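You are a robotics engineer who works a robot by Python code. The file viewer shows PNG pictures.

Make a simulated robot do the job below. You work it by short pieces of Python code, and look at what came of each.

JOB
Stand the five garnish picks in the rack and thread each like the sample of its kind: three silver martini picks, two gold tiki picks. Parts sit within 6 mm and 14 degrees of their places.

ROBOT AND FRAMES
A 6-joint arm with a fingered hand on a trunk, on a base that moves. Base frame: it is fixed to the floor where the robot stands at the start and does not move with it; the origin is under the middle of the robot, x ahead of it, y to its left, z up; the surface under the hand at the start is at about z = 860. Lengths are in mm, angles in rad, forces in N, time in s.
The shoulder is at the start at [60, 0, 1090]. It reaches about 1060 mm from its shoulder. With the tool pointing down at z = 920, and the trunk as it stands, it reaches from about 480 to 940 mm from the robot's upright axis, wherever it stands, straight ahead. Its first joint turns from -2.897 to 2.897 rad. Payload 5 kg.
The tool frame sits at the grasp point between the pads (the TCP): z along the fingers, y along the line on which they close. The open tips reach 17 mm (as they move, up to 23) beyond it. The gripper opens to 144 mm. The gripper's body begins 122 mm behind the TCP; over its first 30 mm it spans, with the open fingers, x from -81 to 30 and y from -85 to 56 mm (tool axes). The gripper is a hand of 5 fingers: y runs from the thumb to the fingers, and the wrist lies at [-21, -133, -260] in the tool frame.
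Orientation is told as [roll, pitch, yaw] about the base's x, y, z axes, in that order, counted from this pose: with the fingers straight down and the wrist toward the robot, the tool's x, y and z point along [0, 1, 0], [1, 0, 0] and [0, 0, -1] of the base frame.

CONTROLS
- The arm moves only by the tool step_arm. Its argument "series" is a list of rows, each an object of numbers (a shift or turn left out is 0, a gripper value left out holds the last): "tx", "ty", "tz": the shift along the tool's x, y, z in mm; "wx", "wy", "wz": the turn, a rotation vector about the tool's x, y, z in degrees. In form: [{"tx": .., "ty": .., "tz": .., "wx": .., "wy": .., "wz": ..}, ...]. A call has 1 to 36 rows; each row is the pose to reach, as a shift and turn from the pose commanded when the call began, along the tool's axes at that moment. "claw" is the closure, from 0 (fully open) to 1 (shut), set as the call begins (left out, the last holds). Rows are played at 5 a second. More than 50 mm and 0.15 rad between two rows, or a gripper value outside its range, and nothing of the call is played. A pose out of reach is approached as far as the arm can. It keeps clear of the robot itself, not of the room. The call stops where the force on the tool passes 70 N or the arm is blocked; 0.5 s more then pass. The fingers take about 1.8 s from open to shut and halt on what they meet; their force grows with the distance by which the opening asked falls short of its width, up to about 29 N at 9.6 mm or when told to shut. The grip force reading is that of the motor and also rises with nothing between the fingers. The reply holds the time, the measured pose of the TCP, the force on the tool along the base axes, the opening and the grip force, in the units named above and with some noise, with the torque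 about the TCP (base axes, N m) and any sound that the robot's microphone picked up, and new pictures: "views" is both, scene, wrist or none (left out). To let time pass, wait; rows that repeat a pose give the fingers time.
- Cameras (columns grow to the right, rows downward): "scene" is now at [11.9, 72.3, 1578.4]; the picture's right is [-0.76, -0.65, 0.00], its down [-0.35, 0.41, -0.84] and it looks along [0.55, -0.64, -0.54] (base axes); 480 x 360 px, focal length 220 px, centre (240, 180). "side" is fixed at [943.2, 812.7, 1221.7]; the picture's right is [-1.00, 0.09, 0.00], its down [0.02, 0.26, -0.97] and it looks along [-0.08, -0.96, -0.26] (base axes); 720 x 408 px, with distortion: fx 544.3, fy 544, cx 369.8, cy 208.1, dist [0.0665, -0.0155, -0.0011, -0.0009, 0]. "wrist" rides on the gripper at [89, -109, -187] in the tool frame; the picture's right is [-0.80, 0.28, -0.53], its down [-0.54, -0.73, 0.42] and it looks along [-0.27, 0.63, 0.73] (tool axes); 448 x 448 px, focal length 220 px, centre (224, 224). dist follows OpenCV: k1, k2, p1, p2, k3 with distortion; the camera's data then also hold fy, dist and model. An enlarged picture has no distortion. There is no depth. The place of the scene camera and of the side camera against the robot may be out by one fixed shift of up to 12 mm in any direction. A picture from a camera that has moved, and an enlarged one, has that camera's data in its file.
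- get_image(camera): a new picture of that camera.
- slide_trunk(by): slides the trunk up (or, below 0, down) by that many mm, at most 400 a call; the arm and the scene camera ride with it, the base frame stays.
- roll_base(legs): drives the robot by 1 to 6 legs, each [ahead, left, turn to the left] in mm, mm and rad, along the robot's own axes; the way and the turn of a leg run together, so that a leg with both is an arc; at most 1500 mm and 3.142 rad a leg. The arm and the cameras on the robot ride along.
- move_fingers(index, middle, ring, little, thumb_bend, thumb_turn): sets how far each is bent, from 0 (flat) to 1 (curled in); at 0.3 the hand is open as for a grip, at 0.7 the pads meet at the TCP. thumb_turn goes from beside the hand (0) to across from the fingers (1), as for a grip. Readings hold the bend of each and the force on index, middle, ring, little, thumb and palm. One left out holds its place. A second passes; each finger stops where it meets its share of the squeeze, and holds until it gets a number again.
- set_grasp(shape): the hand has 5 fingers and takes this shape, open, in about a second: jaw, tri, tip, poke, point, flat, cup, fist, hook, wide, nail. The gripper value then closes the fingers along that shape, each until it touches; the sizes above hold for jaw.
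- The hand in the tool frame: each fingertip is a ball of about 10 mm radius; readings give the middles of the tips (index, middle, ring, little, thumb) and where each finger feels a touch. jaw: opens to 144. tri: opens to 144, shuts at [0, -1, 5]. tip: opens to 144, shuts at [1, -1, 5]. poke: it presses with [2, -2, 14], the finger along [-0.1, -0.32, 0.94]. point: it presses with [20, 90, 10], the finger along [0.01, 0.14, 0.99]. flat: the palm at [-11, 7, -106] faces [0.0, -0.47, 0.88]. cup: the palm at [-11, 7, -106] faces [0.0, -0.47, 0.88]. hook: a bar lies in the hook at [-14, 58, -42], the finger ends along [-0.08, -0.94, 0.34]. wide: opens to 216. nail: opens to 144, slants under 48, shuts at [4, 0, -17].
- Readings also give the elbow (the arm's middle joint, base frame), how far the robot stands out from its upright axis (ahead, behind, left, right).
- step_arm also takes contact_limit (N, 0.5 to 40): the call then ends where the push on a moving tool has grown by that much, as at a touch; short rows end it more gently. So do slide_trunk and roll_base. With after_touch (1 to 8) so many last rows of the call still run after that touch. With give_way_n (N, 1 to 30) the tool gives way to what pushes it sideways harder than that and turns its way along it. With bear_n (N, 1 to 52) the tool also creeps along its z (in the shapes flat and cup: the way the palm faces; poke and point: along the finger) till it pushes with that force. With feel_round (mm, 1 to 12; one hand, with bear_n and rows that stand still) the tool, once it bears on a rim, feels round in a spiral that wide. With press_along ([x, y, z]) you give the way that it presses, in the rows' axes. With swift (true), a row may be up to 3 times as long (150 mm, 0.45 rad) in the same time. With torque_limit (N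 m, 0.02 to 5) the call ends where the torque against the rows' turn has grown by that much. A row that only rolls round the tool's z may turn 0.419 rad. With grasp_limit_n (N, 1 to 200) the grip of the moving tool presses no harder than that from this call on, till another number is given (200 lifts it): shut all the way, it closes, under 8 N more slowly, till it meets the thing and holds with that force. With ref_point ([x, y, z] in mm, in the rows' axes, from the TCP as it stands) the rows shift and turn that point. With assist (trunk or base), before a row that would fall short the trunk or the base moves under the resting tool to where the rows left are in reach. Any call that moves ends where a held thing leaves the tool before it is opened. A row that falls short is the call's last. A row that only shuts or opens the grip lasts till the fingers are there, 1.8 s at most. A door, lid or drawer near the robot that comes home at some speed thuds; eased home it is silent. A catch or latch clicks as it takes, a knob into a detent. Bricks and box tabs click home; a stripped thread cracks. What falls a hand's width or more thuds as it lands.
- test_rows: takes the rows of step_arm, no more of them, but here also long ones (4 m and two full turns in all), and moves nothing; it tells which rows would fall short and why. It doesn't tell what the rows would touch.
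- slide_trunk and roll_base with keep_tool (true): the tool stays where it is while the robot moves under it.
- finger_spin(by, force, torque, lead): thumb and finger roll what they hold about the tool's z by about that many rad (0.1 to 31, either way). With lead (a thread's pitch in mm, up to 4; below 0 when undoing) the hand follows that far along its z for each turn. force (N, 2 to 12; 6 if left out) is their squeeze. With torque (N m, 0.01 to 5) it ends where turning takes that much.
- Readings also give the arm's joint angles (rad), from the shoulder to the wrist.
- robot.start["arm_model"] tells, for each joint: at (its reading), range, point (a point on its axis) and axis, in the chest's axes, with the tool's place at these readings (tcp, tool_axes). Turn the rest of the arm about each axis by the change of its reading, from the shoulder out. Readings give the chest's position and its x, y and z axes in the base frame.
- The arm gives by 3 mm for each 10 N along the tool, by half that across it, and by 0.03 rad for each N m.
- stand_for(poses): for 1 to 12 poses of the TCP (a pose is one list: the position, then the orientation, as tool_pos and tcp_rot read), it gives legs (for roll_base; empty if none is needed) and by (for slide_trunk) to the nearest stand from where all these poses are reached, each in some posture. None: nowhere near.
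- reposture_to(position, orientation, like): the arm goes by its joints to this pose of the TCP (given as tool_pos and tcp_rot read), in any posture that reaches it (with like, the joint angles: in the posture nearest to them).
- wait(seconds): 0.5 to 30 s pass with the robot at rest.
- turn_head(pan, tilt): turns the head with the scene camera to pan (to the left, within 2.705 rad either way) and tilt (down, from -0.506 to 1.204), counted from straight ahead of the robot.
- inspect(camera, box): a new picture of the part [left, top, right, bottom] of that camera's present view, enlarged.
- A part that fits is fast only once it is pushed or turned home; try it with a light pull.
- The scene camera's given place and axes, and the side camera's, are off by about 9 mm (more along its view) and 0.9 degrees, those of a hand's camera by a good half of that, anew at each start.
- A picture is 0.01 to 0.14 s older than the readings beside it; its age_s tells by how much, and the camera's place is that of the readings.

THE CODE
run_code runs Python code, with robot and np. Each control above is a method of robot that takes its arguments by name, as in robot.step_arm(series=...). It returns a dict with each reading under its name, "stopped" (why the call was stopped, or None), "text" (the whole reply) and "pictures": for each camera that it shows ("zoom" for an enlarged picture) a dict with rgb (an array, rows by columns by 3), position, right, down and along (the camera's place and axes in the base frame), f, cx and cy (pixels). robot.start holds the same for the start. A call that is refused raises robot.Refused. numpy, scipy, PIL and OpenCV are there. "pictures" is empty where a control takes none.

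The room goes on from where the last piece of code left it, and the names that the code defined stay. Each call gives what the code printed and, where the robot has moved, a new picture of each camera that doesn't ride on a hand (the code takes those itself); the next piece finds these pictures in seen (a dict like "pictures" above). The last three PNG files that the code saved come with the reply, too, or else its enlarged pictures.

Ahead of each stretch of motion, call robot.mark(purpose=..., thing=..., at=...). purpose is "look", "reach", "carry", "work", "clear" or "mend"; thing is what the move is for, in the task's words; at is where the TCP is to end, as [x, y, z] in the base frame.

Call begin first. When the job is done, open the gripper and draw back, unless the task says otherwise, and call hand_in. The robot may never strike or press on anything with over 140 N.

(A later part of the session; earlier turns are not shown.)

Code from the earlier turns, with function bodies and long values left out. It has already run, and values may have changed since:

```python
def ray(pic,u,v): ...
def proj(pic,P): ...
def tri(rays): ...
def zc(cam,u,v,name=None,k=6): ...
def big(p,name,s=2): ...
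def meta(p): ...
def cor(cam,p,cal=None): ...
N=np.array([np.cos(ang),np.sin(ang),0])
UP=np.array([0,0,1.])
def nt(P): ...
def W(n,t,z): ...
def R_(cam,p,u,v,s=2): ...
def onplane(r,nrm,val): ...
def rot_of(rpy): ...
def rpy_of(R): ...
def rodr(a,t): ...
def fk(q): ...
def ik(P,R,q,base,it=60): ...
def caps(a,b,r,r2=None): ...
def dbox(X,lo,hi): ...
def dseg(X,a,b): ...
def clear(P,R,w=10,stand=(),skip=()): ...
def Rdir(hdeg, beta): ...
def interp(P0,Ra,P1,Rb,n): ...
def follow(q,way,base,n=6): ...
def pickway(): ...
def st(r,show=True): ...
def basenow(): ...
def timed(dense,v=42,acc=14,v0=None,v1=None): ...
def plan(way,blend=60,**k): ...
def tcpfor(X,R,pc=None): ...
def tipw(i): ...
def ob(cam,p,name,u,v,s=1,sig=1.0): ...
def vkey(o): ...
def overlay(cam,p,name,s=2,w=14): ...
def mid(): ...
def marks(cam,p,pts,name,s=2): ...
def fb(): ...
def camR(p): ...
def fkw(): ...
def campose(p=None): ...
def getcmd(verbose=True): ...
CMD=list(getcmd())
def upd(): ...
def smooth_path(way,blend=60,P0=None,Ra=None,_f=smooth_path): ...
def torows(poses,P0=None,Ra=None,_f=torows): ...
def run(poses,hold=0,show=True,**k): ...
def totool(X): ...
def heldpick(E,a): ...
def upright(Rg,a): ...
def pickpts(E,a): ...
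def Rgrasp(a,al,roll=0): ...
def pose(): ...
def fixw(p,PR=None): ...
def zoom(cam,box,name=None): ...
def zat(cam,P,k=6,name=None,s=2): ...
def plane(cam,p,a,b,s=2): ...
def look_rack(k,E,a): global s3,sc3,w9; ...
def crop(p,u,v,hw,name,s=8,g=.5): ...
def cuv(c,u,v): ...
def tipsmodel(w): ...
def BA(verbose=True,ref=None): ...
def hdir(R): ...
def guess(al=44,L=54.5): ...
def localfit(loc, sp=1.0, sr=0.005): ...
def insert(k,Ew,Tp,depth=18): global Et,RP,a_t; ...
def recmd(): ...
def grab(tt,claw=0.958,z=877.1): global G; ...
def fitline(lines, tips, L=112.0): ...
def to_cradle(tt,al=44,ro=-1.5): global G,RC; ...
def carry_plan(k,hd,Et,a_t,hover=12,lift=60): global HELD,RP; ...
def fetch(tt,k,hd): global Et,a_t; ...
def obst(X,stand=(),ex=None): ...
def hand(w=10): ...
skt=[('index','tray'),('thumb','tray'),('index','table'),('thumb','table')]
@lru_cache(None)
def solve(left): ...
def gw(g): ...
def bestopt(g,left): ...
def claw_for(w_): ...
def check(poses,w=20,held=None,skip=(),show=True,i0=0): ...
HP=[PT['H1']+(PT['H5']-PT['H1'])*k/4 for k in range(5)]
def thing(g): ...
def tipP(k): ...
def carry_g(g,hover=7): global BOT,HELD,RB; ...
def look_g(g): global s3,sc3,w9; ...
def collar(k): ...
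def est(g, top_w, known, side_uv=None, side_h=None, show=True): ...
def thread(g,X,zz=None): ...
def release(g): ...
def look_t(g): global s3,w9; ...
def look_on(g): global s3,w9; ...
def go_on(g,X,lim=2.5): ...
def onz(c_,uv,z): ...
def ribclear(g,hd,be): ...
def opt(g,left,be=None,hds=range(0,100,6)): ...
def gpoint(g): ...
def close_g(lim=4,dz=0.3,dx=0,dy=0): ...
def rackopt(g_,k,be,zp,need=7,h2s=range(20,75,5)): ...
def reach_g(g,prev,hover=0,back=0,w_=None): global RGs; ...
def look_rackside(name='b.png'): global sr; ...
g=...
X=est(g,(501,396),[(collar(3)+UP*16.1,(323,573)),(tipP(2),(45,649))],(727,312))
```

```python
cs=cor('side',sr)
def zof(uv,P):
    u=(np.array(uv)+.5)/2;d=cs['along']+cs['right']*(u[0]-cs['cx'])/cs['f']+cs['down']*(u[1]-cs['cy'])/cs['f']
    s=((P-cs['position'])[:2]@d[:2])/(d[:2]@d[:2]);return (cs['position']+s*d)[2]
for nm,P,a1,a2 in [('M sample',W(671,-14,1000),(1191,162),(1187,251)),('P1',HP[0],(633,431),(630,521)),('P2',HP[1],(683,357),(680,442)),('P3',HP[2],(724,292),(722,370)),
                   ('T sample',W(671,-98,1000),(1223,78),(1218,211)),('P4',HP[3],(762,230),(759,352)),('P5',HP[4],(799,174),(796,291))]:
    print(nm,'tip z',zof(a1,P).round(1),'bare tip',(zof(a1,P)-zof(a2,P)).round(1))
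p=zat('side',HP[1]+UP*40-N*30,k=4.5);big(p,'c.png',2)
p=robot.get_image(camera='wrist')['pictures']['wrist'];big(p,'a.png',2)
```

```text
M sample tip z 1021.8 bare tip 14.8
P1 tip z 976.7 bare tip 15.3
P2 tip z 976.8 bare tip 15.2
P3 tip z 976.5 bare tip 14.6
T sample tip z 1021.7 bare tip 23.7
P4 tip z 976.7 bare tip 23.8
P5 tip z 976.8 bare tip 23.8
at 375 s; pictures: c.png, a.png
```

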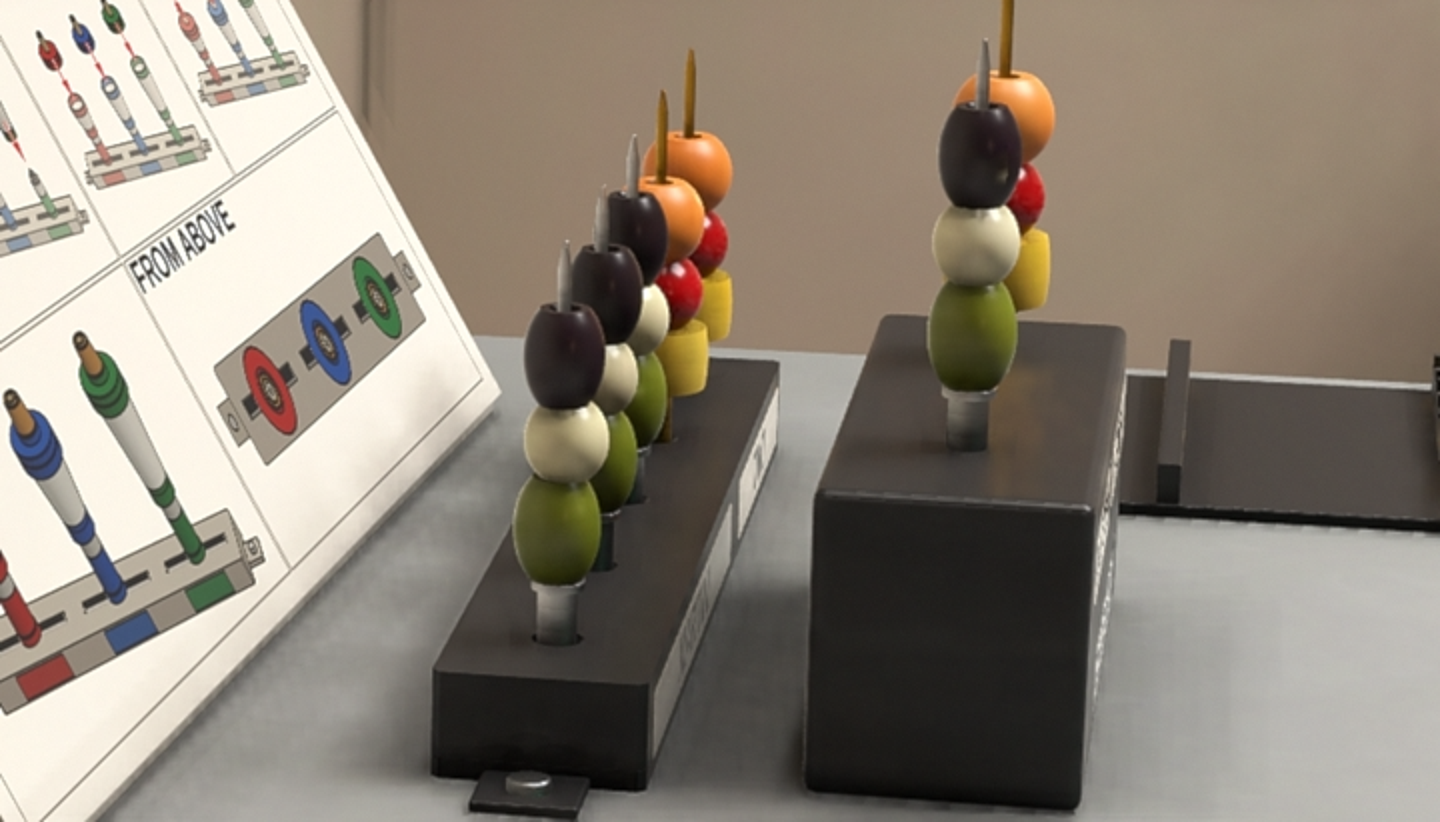

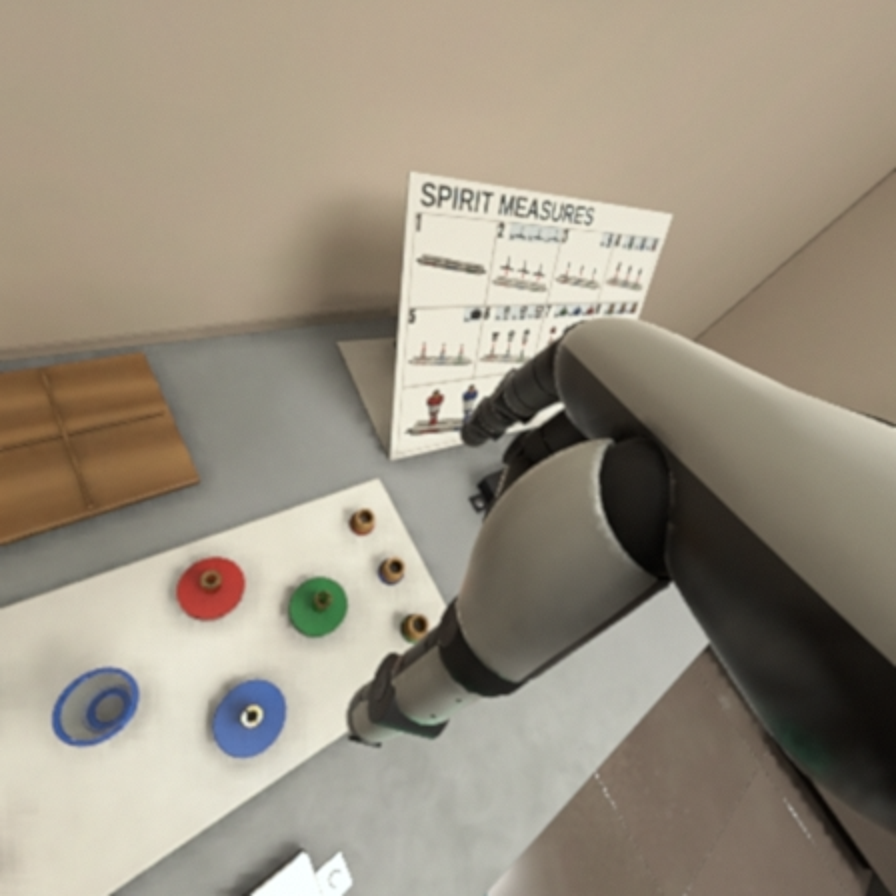

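Request:
hand_in()

```text
Handed in.
```

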